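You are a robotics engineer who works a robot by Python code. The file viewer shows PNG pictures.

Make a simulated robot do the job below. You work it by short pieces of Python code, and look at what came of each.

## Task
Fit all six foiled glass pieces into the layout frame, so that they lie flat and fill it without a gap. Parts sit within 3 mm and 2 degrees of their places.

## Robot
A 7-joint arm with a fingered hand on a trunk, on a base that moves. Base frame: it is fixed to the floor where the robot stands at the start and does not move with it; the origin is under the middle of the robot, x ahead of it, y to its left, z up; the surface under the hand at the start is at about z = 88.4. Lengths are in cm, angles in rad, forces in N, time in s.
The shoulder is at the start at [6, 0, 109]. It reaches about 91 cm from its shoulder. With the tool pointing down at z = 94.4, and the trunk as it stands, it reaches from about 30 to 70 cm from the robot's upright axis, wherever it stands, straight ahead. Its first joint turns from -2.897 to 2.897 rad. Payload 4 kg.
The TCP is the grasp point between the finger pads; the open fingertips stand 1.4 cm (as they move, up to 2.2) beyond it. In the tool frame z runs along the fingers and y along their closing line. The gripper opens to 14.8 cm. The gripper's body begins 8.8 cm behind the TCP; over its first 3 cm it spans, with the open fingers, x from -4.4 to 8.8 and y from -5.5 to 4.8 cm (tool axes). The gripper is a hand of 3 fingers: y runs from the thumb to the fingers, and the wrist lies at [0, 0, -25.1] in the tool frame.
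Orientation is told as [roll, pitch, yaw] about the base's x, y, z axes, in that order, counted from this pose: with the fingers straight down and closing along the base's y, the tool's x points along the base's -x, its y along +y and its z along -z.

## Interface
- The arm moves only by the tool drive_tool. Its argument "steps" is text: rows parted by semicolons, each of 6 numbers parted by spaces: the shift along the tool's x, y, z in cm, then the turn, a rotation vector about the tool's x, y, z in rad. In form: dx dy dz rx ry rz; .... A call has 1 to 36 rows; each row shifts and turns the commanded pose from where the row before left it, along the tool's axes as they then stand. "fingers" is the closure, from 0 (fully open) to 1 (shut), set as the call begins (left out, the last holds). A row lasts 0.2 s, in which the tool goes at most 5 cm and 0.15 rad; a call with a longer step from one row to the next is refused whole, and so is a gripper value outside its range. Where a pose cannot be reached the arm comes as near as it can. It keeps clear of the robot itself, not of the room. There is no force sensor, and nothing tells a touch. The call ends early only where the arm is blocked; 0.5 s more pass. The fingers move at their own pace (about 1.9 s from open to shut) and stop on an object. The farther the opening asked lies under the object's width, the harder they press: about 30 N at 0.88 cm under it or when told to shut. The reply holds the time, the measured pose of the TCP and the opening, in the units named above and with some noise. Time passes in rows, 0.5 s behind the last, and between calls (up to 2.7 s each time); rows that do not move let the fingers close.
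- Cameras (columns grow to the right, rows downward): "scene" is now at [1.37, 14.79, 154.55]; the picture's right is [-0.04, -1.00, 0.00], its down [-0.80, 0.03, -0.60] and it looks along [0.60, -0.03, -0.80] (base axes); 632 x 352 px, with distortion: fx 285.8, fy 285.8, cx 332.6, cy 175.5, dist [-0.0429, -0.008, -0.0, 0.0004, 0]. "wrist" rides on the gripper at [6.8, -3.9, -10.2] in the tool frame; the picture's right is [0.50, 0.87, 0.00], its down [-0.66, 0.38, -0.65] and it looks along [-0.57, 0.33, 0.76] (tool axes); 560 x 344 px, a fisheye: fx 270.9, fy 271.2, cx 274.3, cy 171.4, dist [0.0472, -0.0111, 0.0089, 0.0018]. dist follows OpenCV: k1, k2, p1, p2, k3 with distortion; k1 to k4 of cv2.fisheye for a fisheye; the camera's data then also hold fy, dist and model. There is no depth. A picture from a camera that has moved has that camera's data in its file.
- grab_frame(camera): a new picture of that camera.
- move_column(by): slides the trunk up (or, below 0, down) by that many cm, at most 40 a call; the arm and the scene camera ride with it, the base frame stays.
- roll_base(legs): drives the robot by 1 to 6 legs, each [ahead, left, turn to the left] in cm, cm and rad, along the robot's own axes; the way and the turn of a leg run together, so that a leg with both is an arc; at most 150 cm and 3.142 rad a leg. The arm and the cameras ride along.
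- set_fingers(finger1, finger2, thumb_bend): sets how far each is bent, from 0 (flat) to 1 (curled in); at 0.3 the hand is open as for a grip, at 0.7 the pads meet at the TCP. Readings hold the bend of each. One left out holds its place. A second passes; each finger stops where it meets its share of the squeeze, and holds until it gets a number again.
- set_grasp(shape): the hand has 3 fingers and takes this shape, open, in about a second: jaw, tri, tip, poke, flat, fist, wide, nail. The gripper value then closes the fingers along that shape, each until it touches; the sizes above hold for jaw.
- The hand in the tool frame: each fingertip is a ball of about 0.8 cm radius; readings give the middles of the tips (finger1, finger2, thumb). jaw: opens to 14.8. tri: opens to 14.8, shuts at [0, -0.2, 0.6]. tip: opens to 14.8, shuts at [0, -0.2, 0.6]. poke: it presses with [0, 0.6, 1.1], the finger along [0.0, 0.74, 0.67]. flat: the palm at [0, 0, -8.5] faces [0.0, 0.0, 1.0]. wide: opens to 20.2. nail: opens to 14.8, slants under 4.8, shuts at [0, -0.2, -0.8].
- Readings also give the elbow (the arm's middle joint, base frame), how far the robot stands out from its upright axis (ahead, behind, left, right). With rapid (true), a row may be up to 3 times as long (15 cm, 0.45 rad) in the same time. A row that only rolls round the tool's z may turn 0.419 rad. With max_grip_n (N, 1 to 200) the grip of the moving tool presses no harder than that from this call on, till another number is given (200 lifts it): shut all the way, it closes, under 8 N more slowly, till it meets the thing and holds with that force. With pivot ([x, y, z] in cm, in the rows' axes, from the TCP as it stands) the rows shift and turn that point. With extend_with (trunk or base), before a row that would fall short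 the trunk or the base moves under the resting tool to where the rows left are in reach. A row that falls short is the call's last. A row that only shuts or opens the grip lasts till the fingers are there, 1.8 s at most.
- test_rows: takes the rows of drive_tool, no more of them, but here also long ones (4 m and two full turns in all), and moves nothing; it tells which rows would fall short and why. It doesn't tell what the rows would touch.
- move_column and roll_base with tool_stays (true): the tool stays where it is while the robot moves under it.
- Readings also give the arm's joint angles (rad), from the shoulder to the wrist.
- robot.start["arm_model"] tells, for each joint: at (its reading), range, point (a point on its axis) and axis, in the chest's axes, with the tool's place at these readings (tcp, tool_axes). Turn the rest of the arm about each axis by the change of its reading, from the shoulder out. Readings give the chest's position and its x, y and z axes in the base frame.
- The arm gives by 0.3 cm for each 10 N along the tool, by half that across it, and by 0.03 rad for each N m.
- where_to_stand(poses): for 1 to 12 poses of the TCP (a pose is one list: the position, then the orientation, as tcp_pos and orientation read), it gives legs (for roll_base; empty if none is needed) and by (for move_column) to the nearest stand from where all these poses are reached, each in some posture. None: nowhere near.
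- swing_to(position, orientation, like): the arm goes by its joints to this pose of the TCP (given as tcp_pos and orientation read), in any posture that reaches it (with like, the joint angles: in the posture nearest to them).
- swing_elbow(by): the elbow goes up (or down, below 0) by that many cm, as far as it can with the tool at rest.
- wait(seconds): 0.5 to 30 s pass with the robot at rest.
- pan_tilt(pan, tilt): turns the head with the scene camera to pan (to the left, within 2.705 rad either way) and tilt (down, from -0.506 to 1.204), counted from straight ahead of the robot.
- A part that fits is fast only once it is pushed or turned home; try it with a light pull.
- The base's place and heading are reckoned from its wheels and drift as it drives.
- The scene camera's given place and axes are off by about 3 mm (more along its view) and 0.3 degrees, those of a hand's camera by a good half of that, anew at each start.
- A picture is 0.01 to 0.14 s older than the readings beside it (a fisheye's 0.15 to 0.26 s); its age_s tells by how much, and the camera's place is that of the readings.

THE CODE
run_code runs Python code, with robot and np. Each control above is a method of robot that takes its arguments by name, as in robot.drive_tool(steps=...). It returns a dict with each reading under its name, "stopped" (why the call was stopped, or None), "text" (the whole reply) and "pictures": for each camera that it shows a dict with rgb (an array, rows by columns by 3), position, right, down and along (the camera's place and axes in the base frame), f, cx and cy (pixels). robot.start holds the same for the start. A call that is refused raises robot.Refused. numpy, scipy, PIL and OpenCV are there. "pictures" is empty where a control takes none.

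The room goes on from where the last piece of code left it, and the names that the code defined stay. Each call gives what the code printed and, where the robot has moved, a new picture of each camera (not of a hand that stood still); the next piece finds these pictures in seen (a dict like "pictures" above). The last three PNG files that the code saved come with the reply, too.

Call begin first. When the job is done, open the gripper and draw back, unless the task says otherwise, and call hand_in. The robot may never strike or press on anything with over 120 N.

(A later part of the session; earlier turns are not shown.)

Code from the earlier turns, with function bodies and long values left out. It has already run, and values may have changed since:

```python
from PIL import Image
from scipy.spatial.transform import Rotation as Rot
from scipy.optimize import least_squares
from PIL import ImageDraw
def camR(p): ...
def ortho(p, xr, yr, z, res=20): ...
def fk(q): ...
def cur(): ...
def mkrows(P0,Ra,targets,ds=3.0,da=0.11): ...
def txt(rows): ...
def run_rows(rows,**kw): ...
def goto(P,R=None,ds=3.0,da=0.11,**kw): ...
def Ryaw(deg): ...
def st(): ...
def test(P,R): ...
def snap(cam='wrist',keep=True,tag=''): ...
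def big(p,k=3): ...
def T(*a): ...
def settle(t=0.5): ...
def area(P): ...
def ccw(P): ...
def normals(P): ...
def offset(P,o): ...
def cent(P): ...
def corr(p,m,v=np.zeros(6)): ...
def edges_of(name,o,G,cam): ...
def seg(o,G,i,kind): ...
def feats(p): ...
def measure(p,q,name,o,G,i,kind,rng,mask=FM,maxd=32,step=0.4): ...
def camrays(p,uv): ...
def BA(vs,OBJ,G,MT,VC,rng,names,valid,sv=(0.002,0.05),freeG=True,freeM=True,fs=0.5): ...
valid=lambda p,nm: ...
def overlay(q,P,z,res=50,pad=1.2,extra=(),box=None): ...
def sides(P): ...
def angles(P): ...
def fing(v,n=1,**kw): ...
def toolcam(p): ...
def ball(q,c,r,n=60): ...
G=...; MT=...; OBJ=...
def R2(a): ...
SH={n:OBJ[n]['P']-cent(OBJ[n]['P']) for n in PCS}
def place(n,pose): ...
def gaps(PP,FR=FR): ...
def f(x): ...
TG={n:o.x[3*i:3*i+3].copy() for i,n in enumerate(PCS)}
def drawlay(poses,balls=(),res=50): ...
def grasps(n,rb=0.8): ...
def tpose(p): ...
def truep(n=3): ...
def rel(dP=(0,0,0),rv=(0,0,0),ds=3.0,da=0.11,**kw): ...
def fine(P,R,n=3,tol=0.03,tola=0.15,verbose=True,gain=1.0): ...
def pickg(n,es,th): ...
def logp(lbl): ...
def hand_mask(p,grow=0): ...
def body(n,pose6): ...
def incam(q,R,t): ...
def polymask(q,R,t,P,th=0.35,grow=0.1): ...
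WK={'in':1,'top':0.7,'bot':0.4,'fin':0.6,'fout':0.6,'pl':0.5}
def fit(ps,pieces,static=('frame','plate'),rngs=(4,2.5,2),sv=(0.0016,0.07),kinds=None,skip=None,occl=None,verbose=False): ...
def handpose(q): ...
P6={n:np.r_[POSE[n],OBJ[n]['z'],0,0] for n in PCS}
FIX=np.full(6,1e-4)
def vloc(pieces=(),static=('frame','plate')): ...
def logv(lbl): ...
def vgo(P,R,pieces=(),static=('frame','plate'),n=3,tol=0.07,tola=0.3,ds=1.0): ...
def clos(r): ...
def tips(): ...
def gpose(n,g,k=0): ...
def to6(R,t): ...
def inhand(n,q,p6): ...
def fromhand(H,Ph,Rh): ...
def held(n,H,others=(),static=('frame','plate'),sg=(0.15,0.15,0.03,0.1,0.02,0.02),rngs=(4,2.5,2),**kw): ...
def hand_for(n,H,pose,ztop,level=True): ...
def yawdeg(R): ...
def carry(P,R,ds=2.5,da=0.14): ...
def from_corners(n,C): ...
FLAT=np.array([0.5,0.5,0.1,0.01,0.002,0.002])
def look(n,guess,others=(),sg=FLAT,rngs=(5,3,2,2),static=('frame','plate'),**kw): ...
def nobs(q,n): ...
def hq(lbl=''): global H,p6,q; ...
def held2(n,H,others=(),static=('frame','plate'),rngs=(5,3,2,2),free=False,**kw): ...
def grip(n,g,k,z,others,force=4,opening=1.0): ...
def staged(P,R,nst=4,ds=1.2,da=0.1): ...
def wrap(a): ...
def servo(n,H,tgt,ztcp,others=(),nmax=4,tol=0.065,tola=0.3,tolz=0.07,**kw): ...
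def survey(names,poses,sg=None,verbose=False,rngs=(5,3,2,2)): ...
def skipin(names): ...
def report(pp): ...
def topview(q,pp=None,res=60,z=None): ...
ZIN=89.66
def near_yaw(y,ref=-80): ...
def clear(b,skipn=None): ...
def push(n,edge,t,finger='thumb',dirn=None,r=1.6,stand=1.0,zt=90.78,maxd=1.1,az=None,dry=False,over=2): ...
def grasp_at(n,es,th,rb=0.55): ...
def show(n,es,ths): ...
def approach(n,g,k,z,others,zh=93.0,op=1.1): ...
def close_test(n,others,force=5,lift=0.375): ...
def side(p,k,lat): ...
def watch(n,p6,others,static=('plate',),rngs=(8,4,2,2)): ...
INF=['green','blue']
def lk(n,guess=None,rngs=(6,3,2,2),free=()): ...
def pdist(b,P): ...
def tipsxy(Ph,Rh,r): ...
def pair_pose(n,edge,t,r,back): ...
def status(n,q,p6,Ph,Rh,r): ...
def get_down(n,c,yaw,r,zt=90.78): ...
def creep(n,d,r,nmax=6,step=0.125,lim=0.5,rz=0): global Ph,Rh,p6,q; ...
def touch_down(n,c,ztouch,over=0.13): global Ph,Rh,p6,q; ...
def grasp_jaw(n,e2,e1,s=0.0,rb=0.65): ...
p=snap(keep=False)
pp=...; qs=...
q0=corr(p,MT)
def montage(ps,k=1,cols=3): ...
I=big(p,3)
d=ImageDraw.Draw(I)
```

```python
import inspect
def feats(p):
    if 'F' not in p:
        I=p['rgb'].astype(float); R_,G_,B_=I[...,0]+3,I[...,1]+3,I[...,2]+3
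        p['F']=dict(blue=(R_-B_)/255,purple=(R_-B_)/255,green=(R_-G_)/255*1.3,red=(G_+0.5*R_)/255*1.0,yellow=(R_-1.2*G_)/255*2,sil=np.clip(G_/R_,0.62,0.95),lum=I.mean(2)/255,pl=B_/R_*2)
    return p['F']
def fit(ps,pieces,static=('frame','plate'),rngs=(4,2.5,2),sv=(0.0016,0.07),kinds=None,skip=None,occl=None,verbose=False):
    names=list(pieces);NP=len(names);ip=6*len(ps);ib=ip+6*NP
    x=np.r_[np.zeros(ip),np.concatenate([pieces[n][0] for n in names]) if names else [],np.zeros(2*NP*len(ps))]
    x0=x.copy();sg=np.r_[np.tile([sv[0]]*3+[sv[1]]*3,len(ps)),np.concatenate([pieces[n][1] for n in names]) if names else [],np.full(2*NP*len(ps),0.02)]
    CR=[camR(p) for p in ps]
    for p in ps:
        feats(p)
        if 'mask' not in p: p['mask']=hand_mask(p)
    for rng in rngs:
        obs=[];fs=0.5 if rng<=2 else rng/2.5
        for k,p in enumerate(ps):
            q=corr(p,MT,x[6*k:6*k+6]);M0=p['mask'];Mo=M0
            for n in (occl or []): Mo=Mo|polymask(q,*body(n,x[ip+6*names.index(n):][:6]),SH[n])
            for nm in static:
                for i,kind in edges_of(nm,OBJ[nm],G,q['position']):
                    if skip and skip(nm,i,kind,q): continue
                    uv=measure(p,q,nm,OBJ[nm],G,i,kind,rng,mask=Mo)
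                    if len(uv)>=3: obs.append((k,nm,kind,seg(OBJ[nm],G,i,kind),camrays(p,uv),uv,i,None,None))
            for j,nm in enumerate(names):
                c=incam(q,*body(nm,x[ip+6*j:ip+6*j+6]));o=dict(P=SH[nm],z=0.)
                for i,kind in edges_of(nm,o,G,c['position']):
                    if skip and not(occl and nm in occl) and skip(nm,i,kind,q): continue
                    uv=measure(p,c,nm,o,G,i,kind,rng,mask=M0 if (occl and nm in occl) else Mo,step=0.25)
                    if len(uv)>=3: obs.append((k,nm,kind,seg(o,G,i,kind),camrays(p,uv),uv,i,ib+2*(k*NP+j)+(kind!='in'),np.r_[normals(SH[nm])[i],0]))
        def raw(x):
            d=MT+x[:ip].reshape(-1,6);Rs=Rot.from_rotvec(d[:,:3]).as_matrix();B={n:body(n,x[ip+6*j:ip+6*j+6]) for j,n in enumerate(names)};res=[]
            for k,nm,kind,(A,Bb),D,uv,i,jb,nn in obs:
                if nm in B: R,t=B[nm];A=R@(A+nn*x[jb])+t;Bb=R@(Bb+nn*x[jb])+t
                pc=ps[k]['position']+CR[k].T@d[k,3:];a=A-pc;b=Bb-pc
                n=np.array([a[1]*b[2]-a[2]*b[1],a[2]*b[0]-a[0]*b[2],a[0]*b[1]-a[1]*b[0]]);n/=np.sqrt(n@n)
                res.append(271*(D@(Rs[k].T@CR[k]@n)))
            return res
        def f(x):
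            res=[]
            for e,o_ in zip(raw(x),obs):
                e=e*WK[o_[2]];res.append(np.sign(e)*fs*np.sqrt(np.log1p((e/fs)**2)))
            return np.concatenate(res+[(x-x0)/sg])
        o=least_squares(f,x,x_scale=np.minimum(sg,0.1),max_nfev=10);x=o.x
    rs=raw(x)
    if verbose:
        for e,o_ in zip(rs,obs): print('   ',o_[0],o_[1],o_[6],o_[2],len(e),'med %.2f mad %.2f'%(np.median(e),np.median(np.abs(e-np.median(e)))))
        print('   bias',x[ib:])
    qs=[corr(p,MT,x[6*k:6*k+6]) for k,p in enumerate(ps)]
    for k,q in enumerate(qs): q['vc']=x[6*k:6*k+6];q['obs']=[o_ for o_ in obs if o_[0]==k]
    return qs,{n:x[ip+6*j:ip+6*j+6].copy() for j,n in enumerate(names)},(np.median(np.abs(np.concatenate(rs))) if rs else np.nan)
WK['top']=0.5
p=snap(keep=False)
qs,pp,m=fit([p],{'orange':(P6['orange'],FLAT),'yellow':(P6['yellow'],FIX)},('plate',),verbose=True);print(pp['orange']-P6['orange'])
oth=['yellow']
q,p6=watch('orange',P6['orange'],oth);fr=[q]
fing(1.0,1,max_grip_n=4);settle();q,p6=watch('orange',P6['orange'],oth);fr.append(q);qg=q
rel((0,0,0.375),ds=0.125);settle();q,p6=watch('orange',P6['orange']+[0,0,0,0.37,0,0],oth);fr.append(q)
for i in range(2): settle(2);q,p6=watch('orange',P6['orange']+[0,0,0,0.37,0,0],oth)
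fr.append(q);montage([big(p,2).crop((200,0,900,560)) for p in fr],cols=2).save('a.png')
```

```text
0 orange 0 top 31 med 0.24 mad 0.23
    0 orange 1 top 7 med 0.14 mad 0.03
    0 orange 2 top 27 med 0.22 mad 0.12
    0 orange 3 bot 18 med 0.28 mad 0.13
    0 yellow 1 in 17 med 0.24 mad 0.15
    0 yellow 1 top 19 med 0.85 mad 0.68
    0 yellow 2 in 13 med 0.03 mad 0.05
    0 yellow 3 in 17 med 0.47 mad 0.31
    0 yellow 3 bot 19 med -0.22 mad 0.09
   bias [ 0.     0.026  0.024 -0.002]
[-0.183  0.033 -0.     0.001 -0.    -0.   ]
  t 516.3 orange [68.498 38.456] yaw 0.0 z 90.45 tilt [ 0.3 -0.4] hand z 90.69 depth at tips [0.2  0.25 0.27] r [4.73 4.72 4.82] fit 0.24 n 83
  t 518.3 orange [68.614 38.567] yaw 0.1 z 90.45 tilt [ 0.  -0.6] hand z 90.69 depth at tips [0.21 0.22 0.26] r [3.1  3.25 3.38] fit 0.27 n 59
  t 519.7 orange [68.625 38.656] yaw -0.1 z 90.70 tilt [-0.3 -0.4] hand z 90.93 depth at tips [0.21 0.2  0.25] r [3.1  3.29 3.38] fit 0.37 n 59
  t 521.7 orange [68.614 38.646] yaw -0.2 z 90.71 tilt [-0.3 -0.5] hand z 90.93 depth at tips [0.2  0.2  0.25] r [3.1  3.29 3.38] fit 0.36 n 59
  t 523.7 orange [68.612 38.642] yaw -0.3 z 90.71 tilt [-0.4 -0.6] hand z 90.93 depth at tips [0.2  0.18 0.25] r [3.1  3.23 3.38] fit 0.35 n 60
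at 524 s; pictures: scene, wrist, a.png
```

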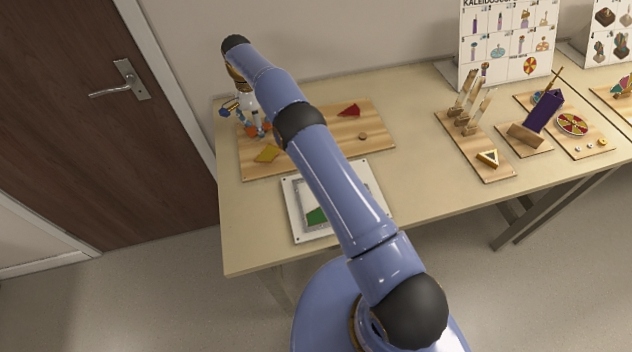

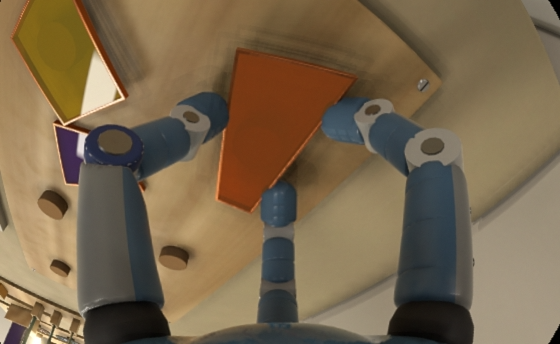

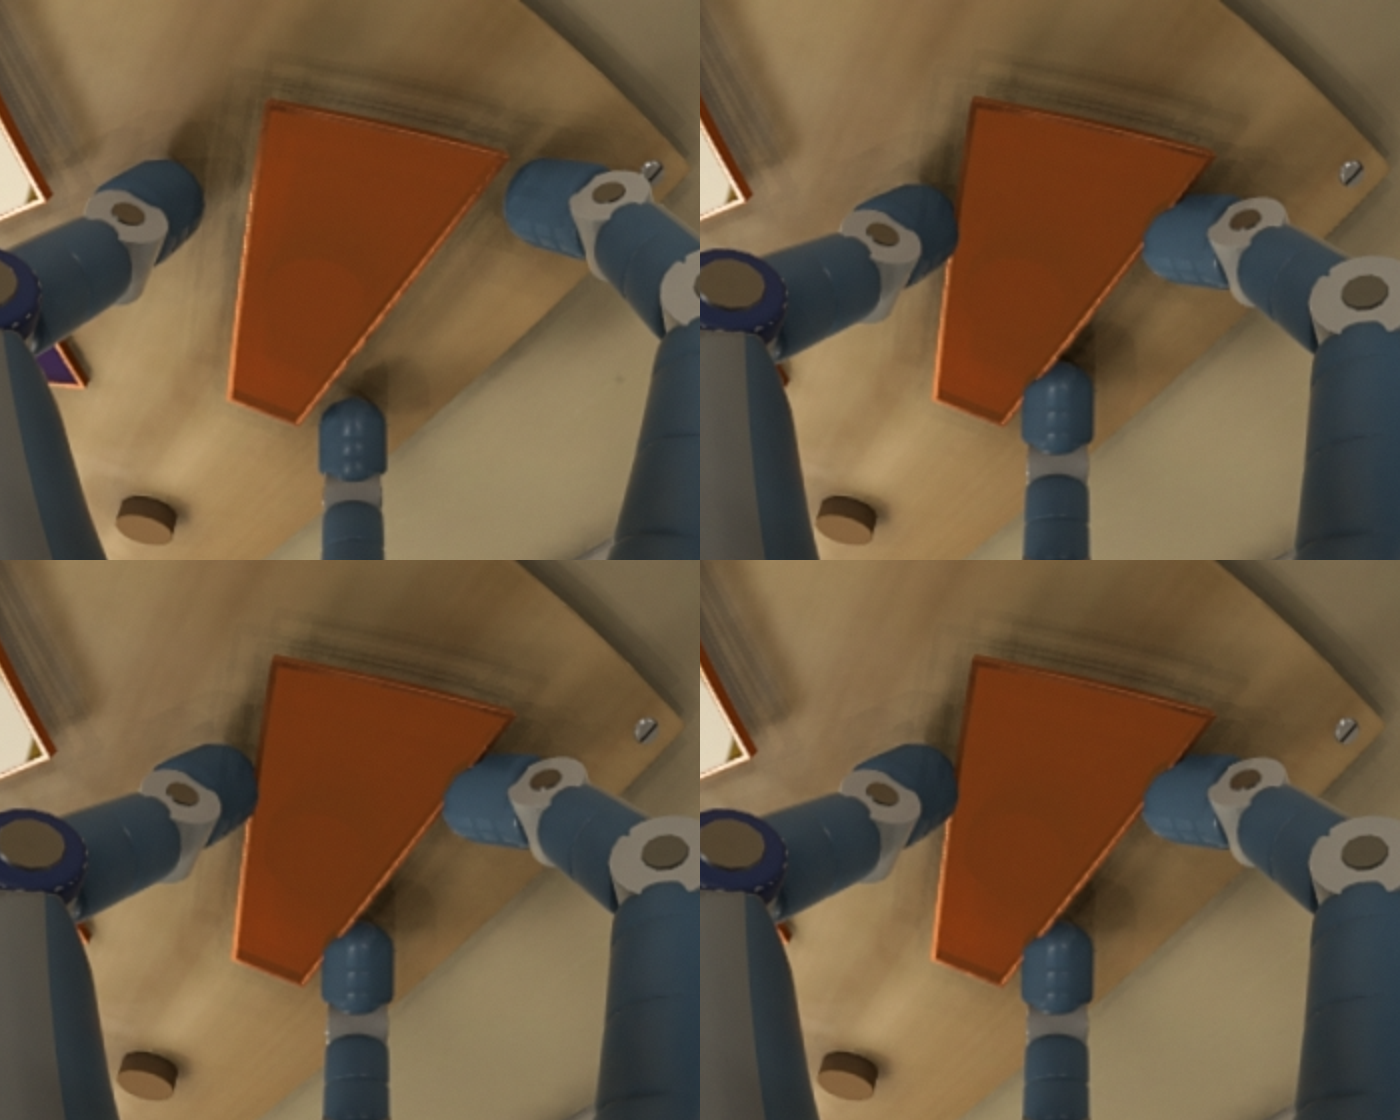

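```python
pa=p6.copy();pa[3]=handpose(q)[0][2]-0.39;pa[4:]=0;H=inhand('orange',q,pa)
q,p6,H=held2('orange',H,oth,static=('plate',))
def lay(extra={}): 
    d={n:place(n,P6[n][:3]) for n in INF};d.update({n:place(n,p[:3]) for n,p in extra.items()});return d
def pg(n,pose): print('   ',' '.join('%s %.2f/%.2f'%([x for x in k if x!=n][0],*v) for k,v in gaps(lay({n:pose})) if n in k))
to=TG['orange']+[-0.03,-0.12,0];pg('orange',to)
rel((0,0,1.1),ds=0.3)
Ph,Rh=hand_for('orange',H,to,92.05-0.39,level=False);print(Ph,yawdeg(Rh))
if staged(Ph,Rh,nst=4):
    settle();q,p6,H1=held2('orange',H,INF,skip=skipin(INF),verbose=True);st();pg('orange',p6)
    overlay(q,place('orange',p6[:3]),p6[3],90).save('b.png')
big(snap(keep=False)).save('a.png')
```

```text
t 523.7 orange [68.621 38.582] yaw -0.56 z 90.52 | hand [69.391 38.412 90.911] [ -0.09  -0.23 -87.93] | moved in hand [-0.056  0.012] 0.27 fit 0.40/0.32 n 53 w 4.94
    wall3 0.18/0.19 wall4 0.24/0.27 green 0.04/0.06
[40.856 30.729 92.05 ] -0.671228709055419
   stage 1 [62.34, 36.53, 92.19] w 4.93
   stage 2 [55.23, 34.42, 91.96] w 5.08
   stage 3 [47.9, 32.71, 92.15] w 5.08
   stage 4 [40.79, 30.78, 91.95] w 5.05
    0 frame 2 fin 10 med -0.96 mad 0.05
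    0 frame 2 fout 9 med -0.23 mad 0.30
    0 frame 3 fout 3 med 0.08 mad 0.06
    0 frame 4 fout 6 med 0.09 mad 0.48
    0 plate 2 pl 17 med -0.14 mad 0.02
    0 plate 3 pl 15 med 0.02 mad 0.06
    0 orange 0 top 21 med 0.00 mad 0.10
    0 orange 1 top 7 med 0.42 mad 0.07
    0 orange 2 top 14 med 0.07 mad 0.16
    0 orange 3 bot 18 med 0.08 mad 0.05
    0 green 0 in 17 med -0.03 mad 0.04
    0 green 0 top 18 med -0.29 mad 0.05
    0 green 1 in 10 med 0.15 mad 0.05
    0 green 3 in 4 med 0.10 mad 0.03
    0 blue 1 in 6 med 0.68 mad 0.02
    0 blue 1 top 8 med -0.04 mad 0.03
    0 blue 2 in 3 med -0.25 mad 0.00
   bias [-0.     0.007  0.008 -0.009  0.006 -0.001]
  t 532.8 orange [40.709 30.07 ] yaw 86.73 z 91.70 | hand [40.937 30.786 92.089] [ 0.11  0.29 -0.97] | moved in hand [0.015 0.041] -0.34 fit 0.14/0.18 n 60 w 5.05
t 532.8 tcp [40.78, 30.81, 91.99] ori(deg) [ 0.06  0.23 -1.03] w 5.05 q [0.182, 0.312, 0.469, 2.185, -0.216, 0.691, -1.117]
    wall3 0.12/0.13 wall4 0.14/0.17 green 0.12/0.14
at 533 s; pictures: scene, wrist, b.png, a.png
```

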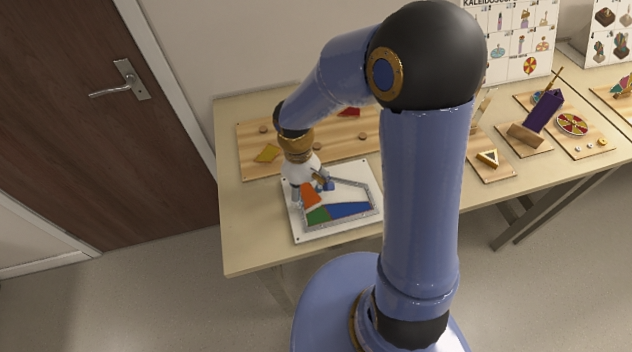

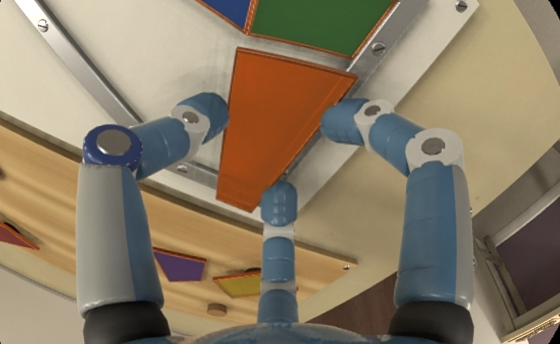

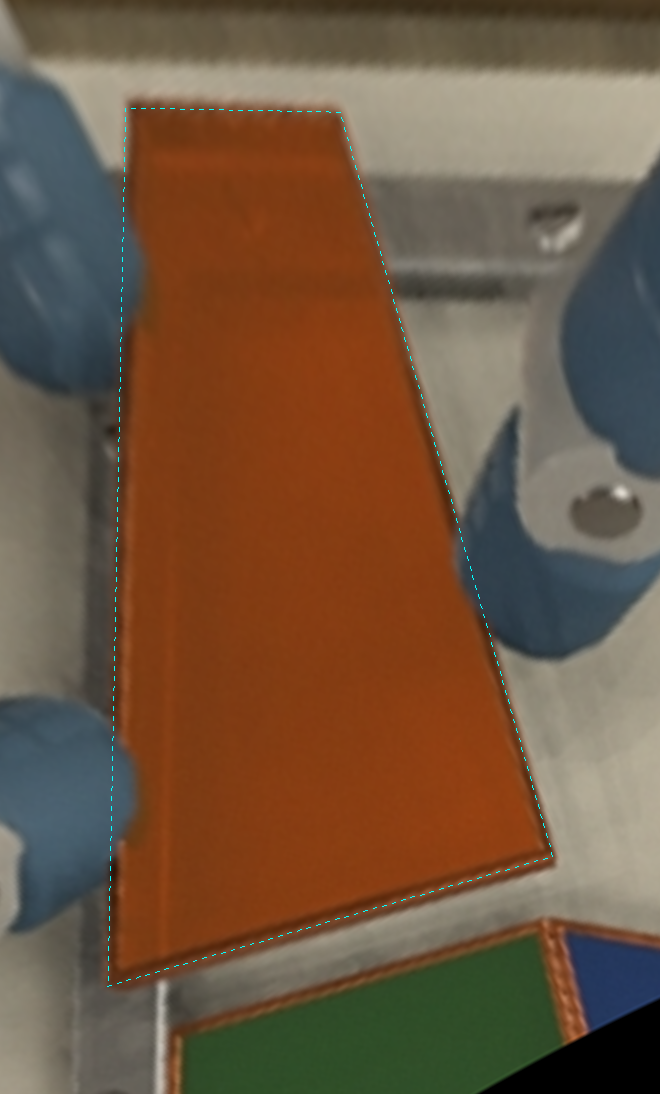

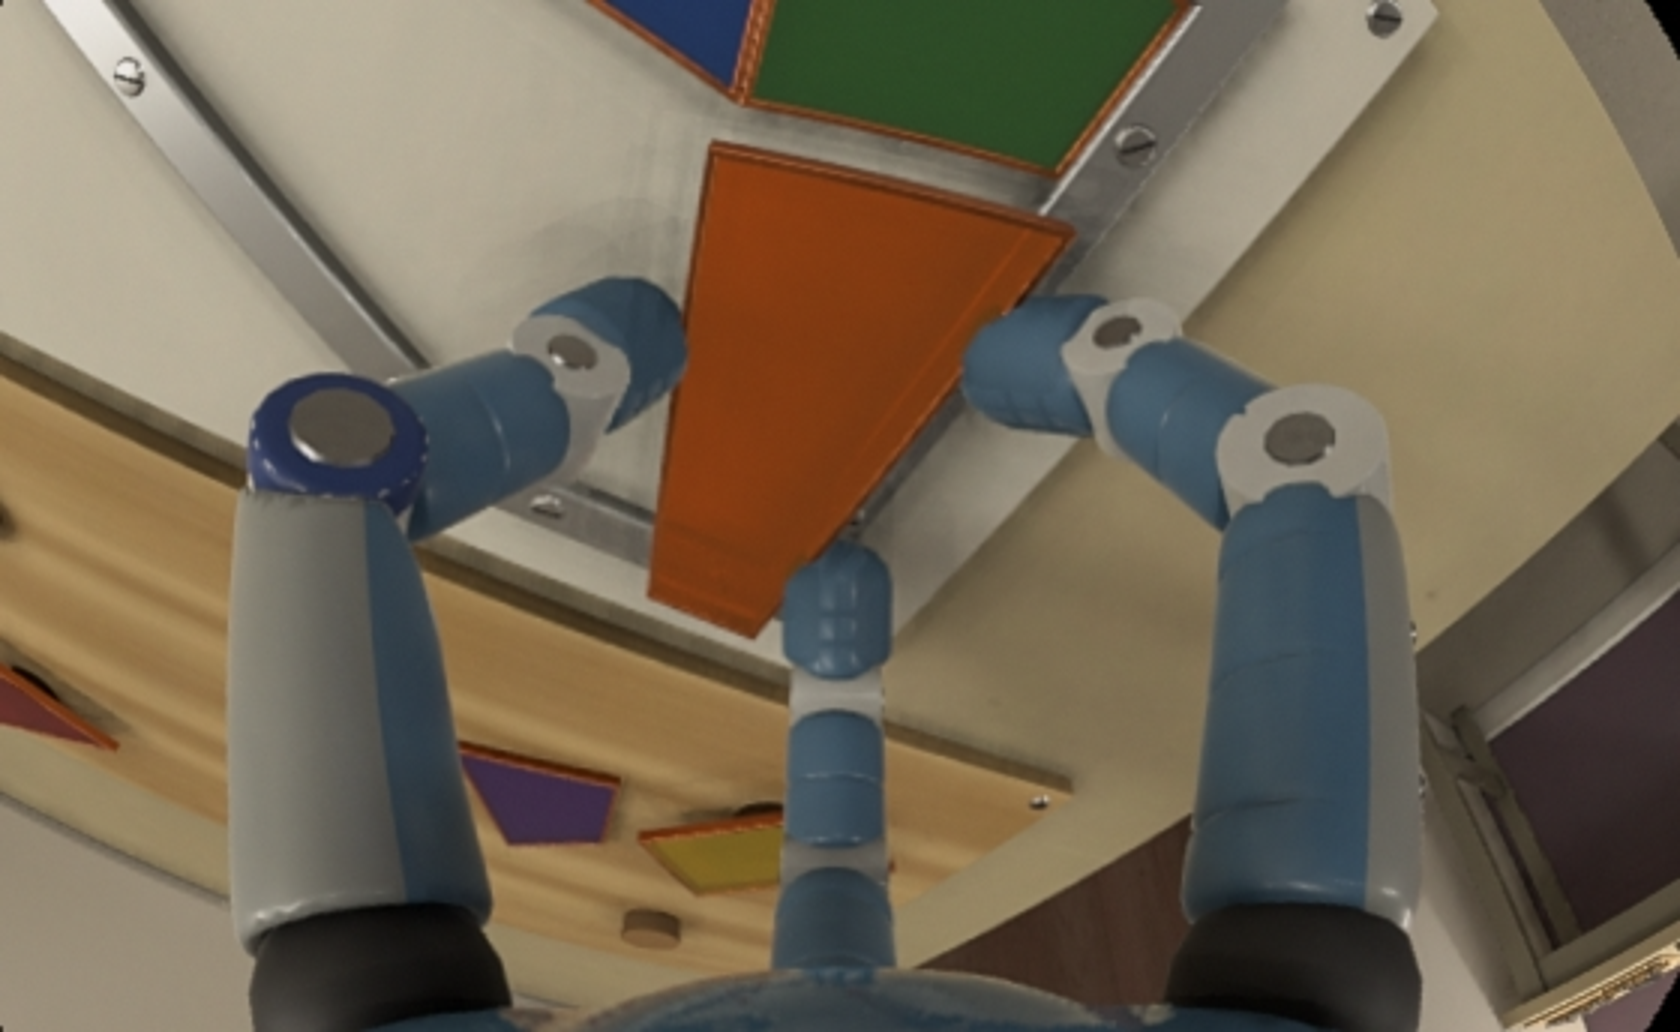

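```python
to=TG['orange']+[-0.02,-0.09,0];pg('orange',to)
q,p6,H1=servo('orange',H,to,91.6,INF,nmax=1,tolz=0.12,skip=skipin(INF))
q,p6,H1=servo('orange',H,to,91.24,INF,nmax=5,tol=0.055,skip=skipin(INF));pg('orange',p6)
big(q).save('a.png')
```

```text
wall3 0.17/0.18 wall4 0.21/0.24 green 0.05/0.08
  t 533.3 orange [40.712 30.07 ] yaw 86.72 z 91.70 | hand [40.941 30.786 92.088] [ 0.1   0.29 -0.99] | moved in hand [0.015 0.041] -0.35 fit 0.15/0.18 n 60 w 5.05
     err [-0.054 -0.071] -0.03 deg, z -0.49
  t 534.7 orange [40.698 29.985] yaw 87.16 z 91.21 | hand [40.92  30.705 91.599] [ 0.16  0.16 -0.5 ] | moved in hand [0.016 0.039] -0.30 fit 0.15/0.18 n 60 w 5.05
     err [-0.04   0.015] -0.47 deg, z 0.00
  t 535.2 orange [40.703 29.984] yaw 87.17 z 91.21 | hand [40.926 30.704 91.603] [ 0.16  0.15 -0.5 ] | moved in hand [0.016 0.04 ] -0.30 fit 0.14/0.19 n 60 w 5.05
     err [-0.046  0.015] -0.47 deg, z -0.36
  t 536.3 orange [40.624 30.038] yaw 86.62 z 90.85 | hand [40.858 30.754 91.241] [ 0.12  0.2  -1.07] | moved in hand [0.02 0.04] -0.32 fit 0.16/0.20 n 60 w 5.04
     err [ 0.034 -0.038] 0.08 deg, z -0.00
    wall3 0.20/0.21 wall4 0.18/0.19 green 0.03/0.06
at 536 s; pictures: scene, wrist, a.png
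```

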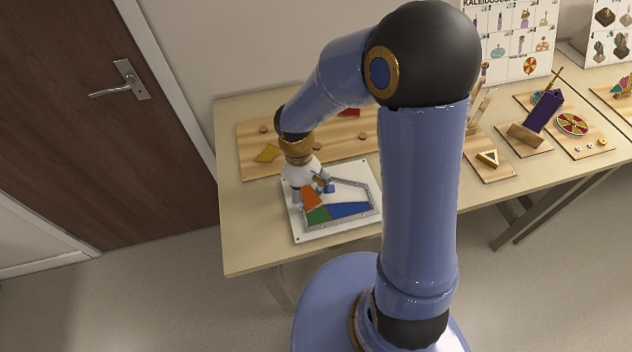

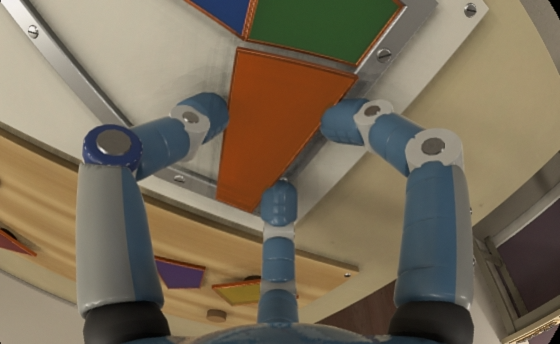

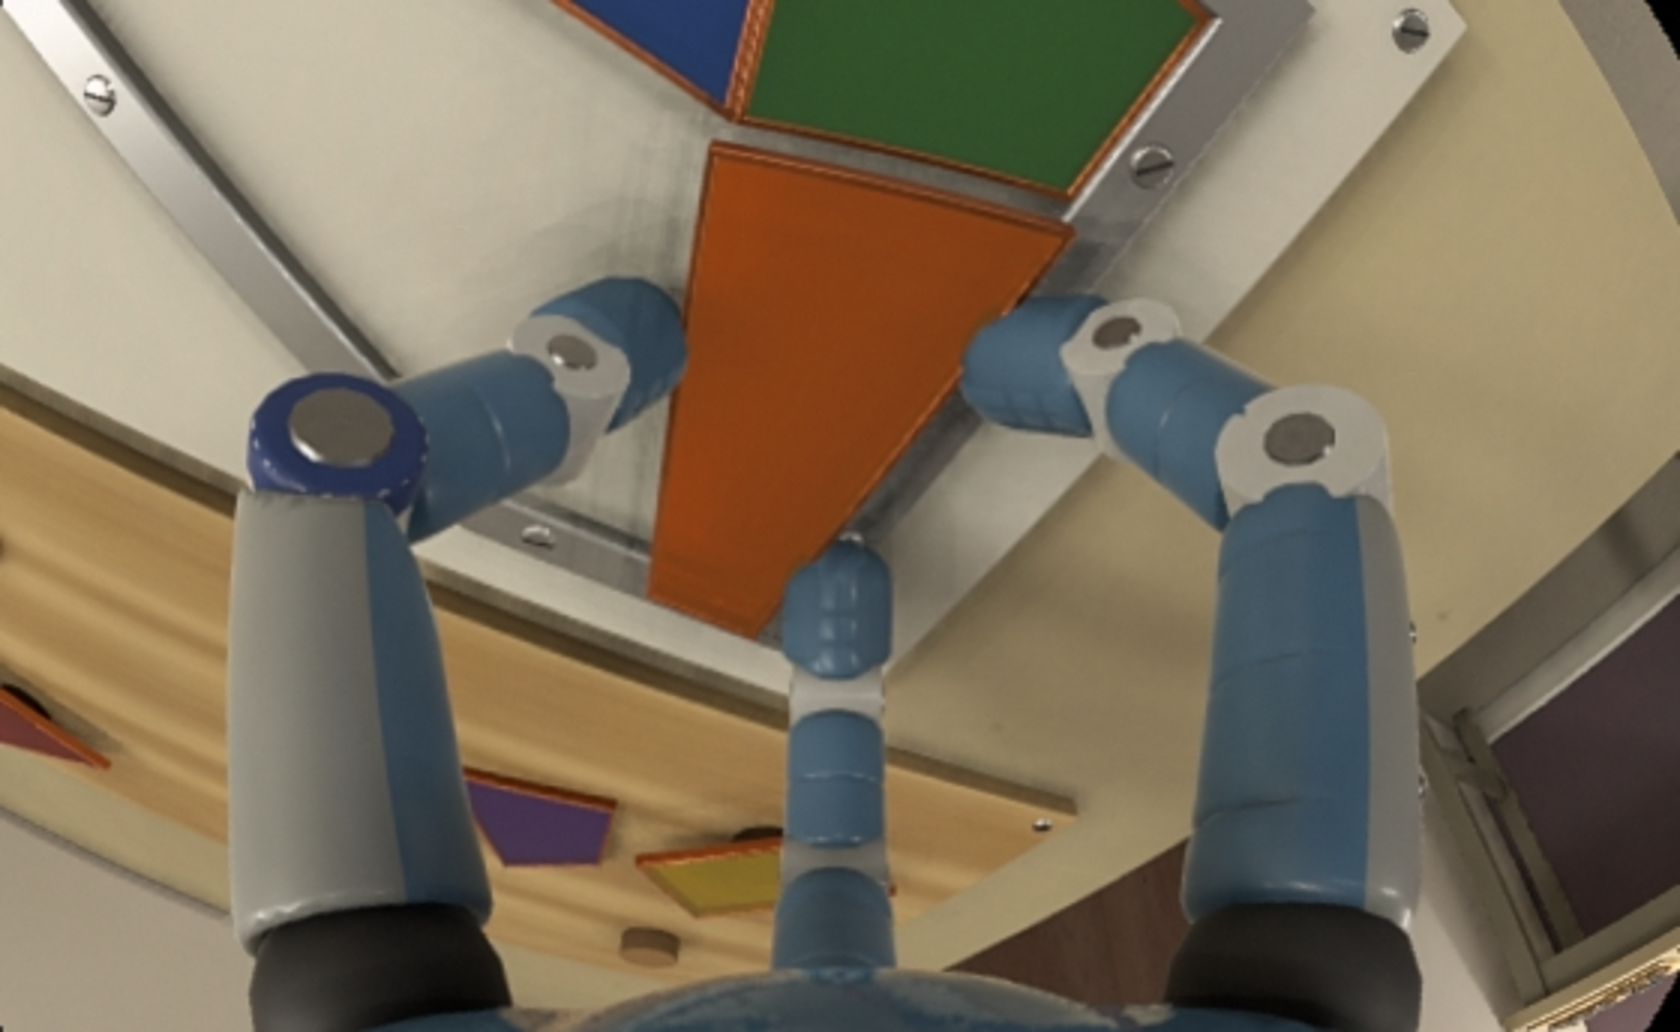

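```python
for i in range(2):
    rel((0.05,-0.03,0));settle();q,p6,H1=held2('orange',H,INF,skip=skipin(INF));pg('orange',p6)
    if p6[0]>40.67: break
fing(clos(4.2),2);settle();big(snap(keep=False)).save('a.png')
rel((0,0,2.5),ds=0.8);fing(0.0,2)
INF=['green','blue','orange'];P6['orange']=np.r_[p6[:3],ZIN,0,0]
qs,pp=survey(INF,[(39,27,95.5,0),(39,27,95.5,-120)])
print(pp['orange'][:3]-p6[:3])
montage([topview(q,pp,45) for q in qs],cols=2).save('b.png')
```

```text
t 537.3 orange [40.693 29.919] yaw 86.63 z 90.83 | hand [40.926 30.637 91.221] [ 0.08  0.22 -1.06] | moved in hand [0.019 0.04 ] -0.32 fit 0.18/0.19 n 60 w 5.04
    wall3 0.13/0.14 wall4 0.30/0.31 green 0.06/0.09
  green   off [-0.15  0.1 ] 0.20 deg z 89.66 tilt [-0.4 -0.1]
  blue    off [-0.09  0.11] -0.10 deg z 89.64 tilt [-0.  -0.4]
  orange  off [ 0.1  -0.09] 1.45 deg z 89.71 tilt [-0.   0.7]
      ('green', 'wall0') [-0.02  0.01]
      ('blue', 'wall0') [0.03 0.01]
      ('blue', 'wall1') [0.23 0.23]
      ('orange', 'wall3') [0.04 0.11]
      ('orange', 'wall4') [0.09 0.36]
      ('green', 'wall4') [0.03 0.01]
      ('green', 'blue') [-0.01 -0.03]
      ('orange', 'green') [0.23 0.13]
fit 0.11
[0.084 0.075 0.026]
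at 548 s; pictures: scene, wrist, a.png, b.png
```

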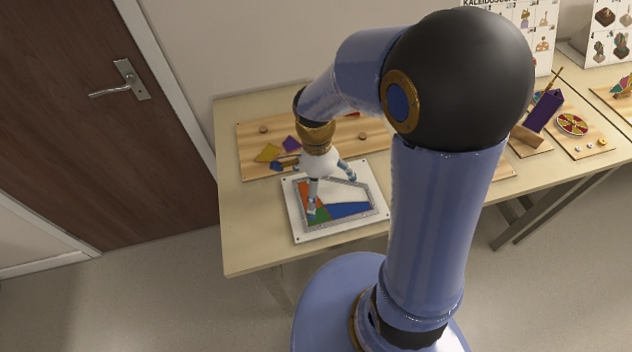

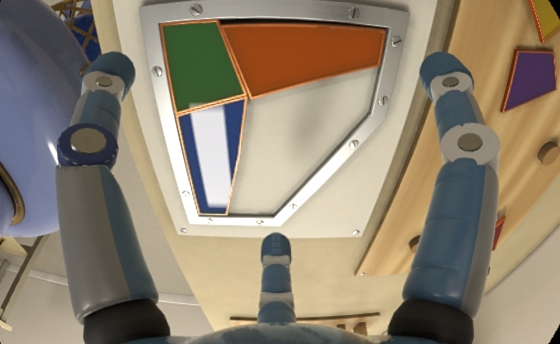

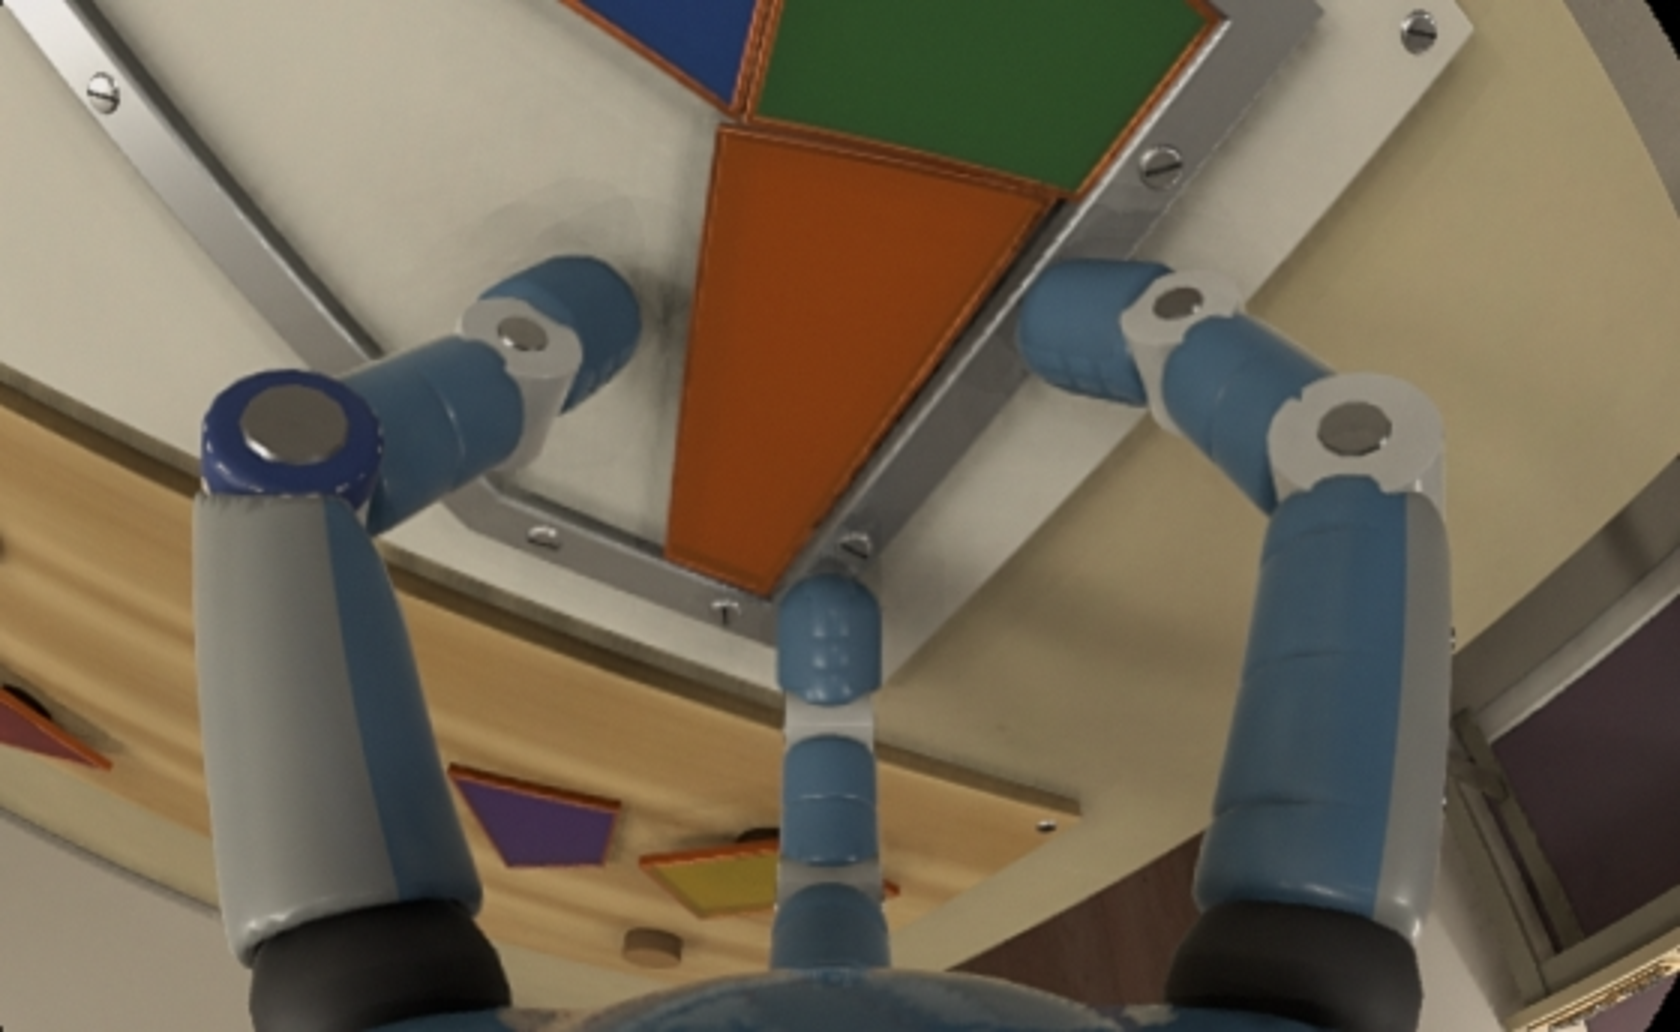

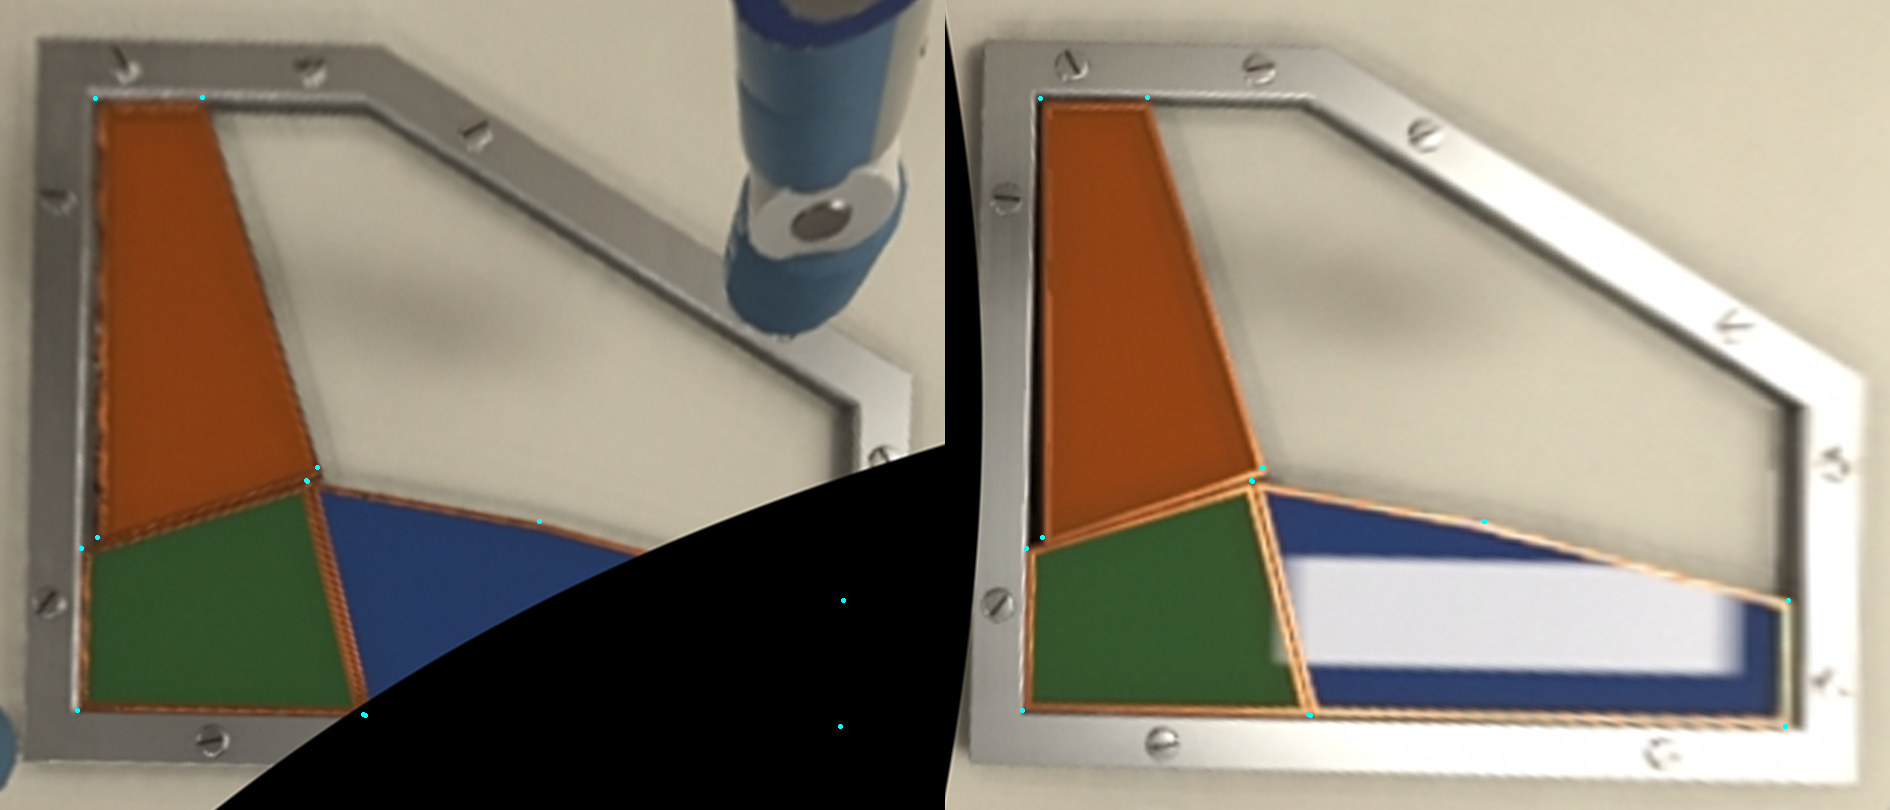

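```python
for n in pp: P6[n]=np.r_[pp[n][:3],ZIN,0,0]
c,yaw,nn=pair_pose('orange',0,0.38,1.6,'finger2');yaw-=1.4;print(c,yaw,nn)
q,p6,Ph,Rh=get_down('orange',c+nn*0.5,yaw,1.6)
rel(np.r_[-nn*0.25,0],ds=0.125);q,p6,Ph,Rh=lk('orange');status('orange',q,p6,Ph,Rh,1.6)
creep('orange',(0,1),1.6,nmax=6,lim=0.56)
big(q).save('a.png')
```

```text
[41.128 26.669] -104.04393872406771 [ 0.298 -0.954]
room [1.03 2.82 0.97]
w 1.57 bend [0.66, 0.66, 0.66] r [1.585 1.588 1.63 ] z [0.61 0.61 0.66]
   tips-piece [1.02 3.4  0.97] z 90.75 off [ 0.1  -0.14] 1.20 deg n 23 wall3 0.04/0.10 wall4 0.16/0.38 green 0.21/0.13
   tips-piece [0.7  3.06 0.62] z 90.80 off [ 0.1  -0.16] 1.97 deg n 15 wall3 0.04/0.13 wall4 0.11/0.47 green 0.22/0.07
   tips-piece [0.63 3.   0.56] z 90.77 off [ 0.1  -0.14] 1.89 deg n 15 wall3 0.04/0.13 wall4 0.09/0.44 green 0.23/0.08
at 557 s; pictures: scene, wrist, a.png
```

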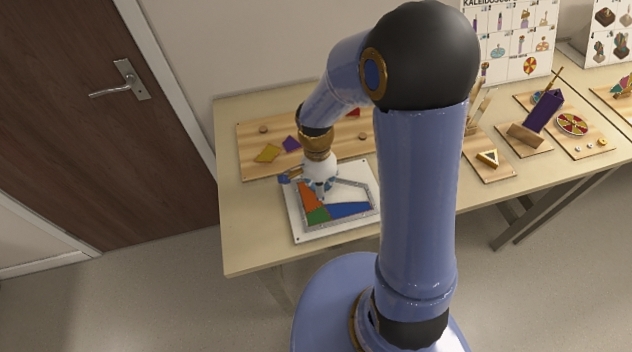

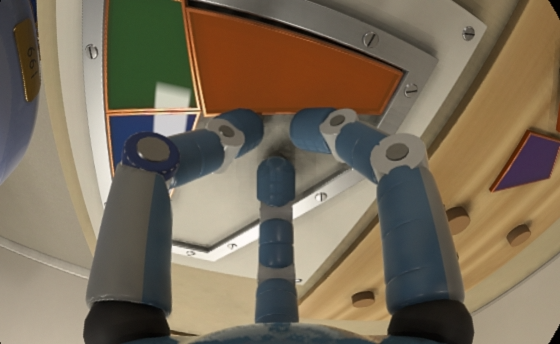

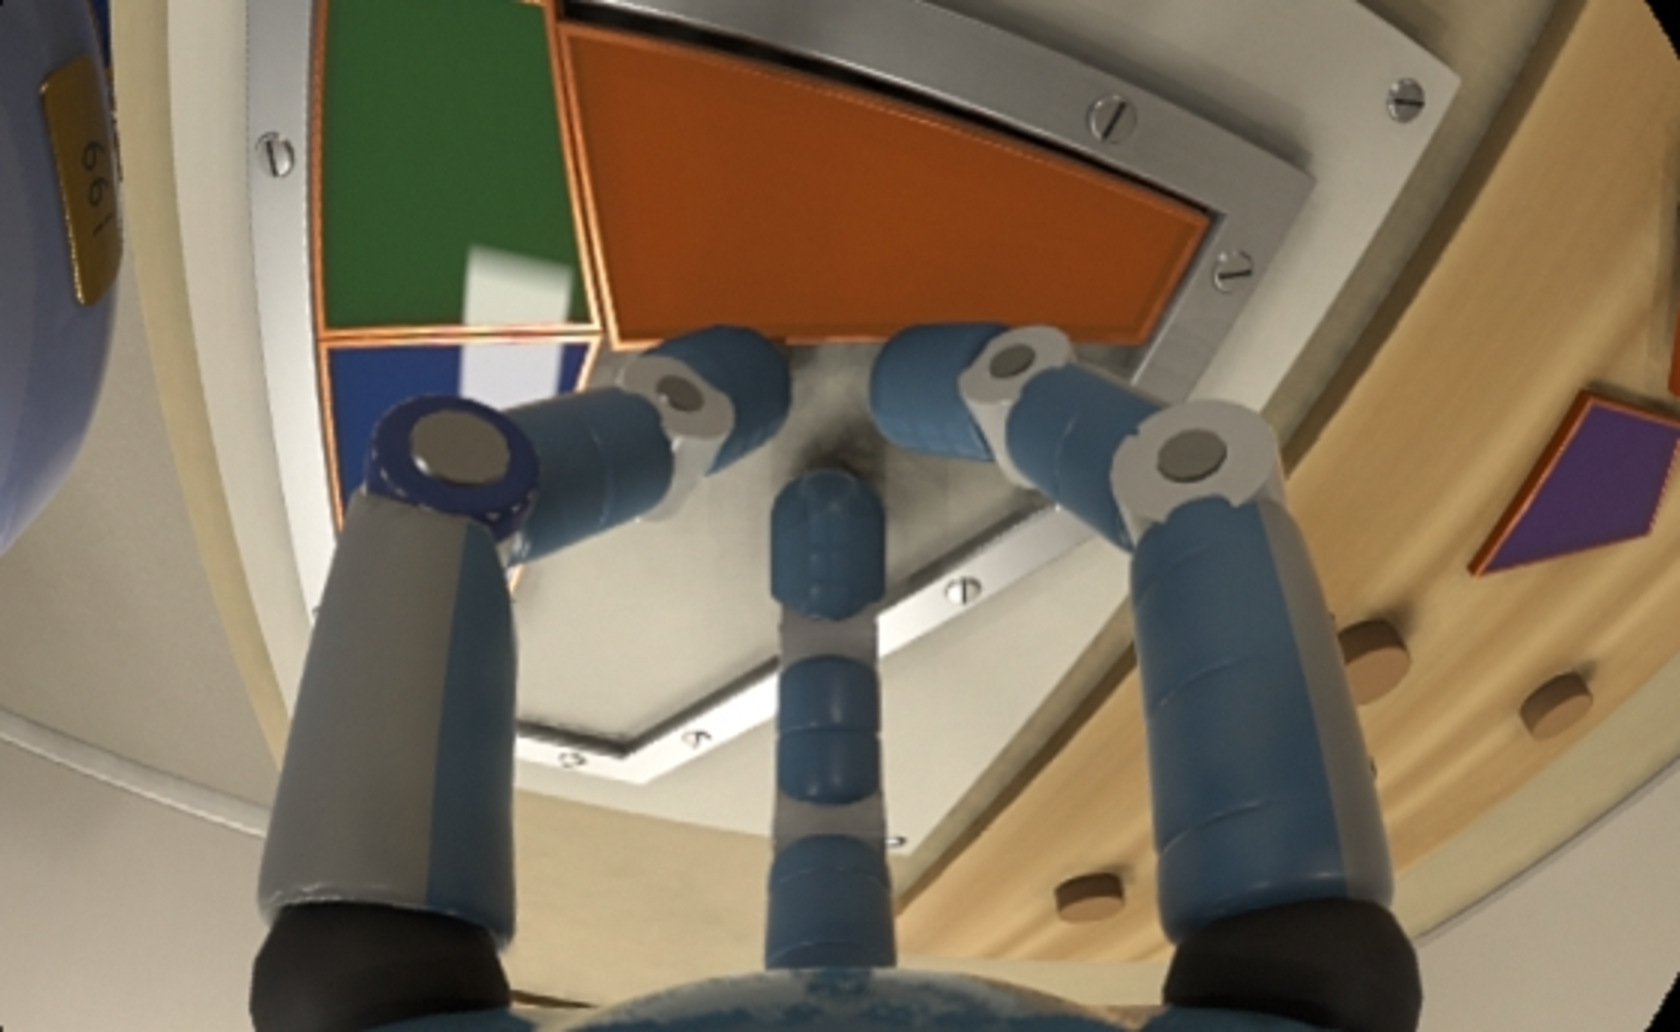

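```python
fr=[]
def crop(q,xr,yr,res=60,z=None): return Image.fromarray(ortho(q,xr,yr,z or ZIN,res))
for i in range(3):
    rel((0,0.125,0));q,p6,Ph,Rh=lk('orange',p6+[0,0.08,-0.005,0,0,0]);status('orange',q,p6,Ph,Rh,1.6);print(Ph);fr.append(crop(q,(34.5,47),(26,34),70))
montage(fr,cols=3).save('a.png')
```

```text
tips-piece [0.61 3.01 0.62] z 90.74 off [0.06 0.04] 0.16 deg n 12 wall3 0.09/0.10 wall4 0.07/0.12 green 0.20/0.21
[41.182 26.723 90.738]
   tips-piece [0.56 2.98 0.59] z 90.73 off [0.06 0.08] -0.24 deg n 10 wall3 0.10/0.10 wall4 0.06/0.04 green 0.19/0.24
[41.23  26.83  90.729]
   tips-piece [0.49 2.91 0.53] z 90.82 off [0.05 0.09] -0.37 deg n 10 wall3 0.11/0.10 wall4 0.06/0.02 green 0.18/0.24
[41.263 26.917 90.816]
at 560 s; pictures: scene, wrist, a.png
```

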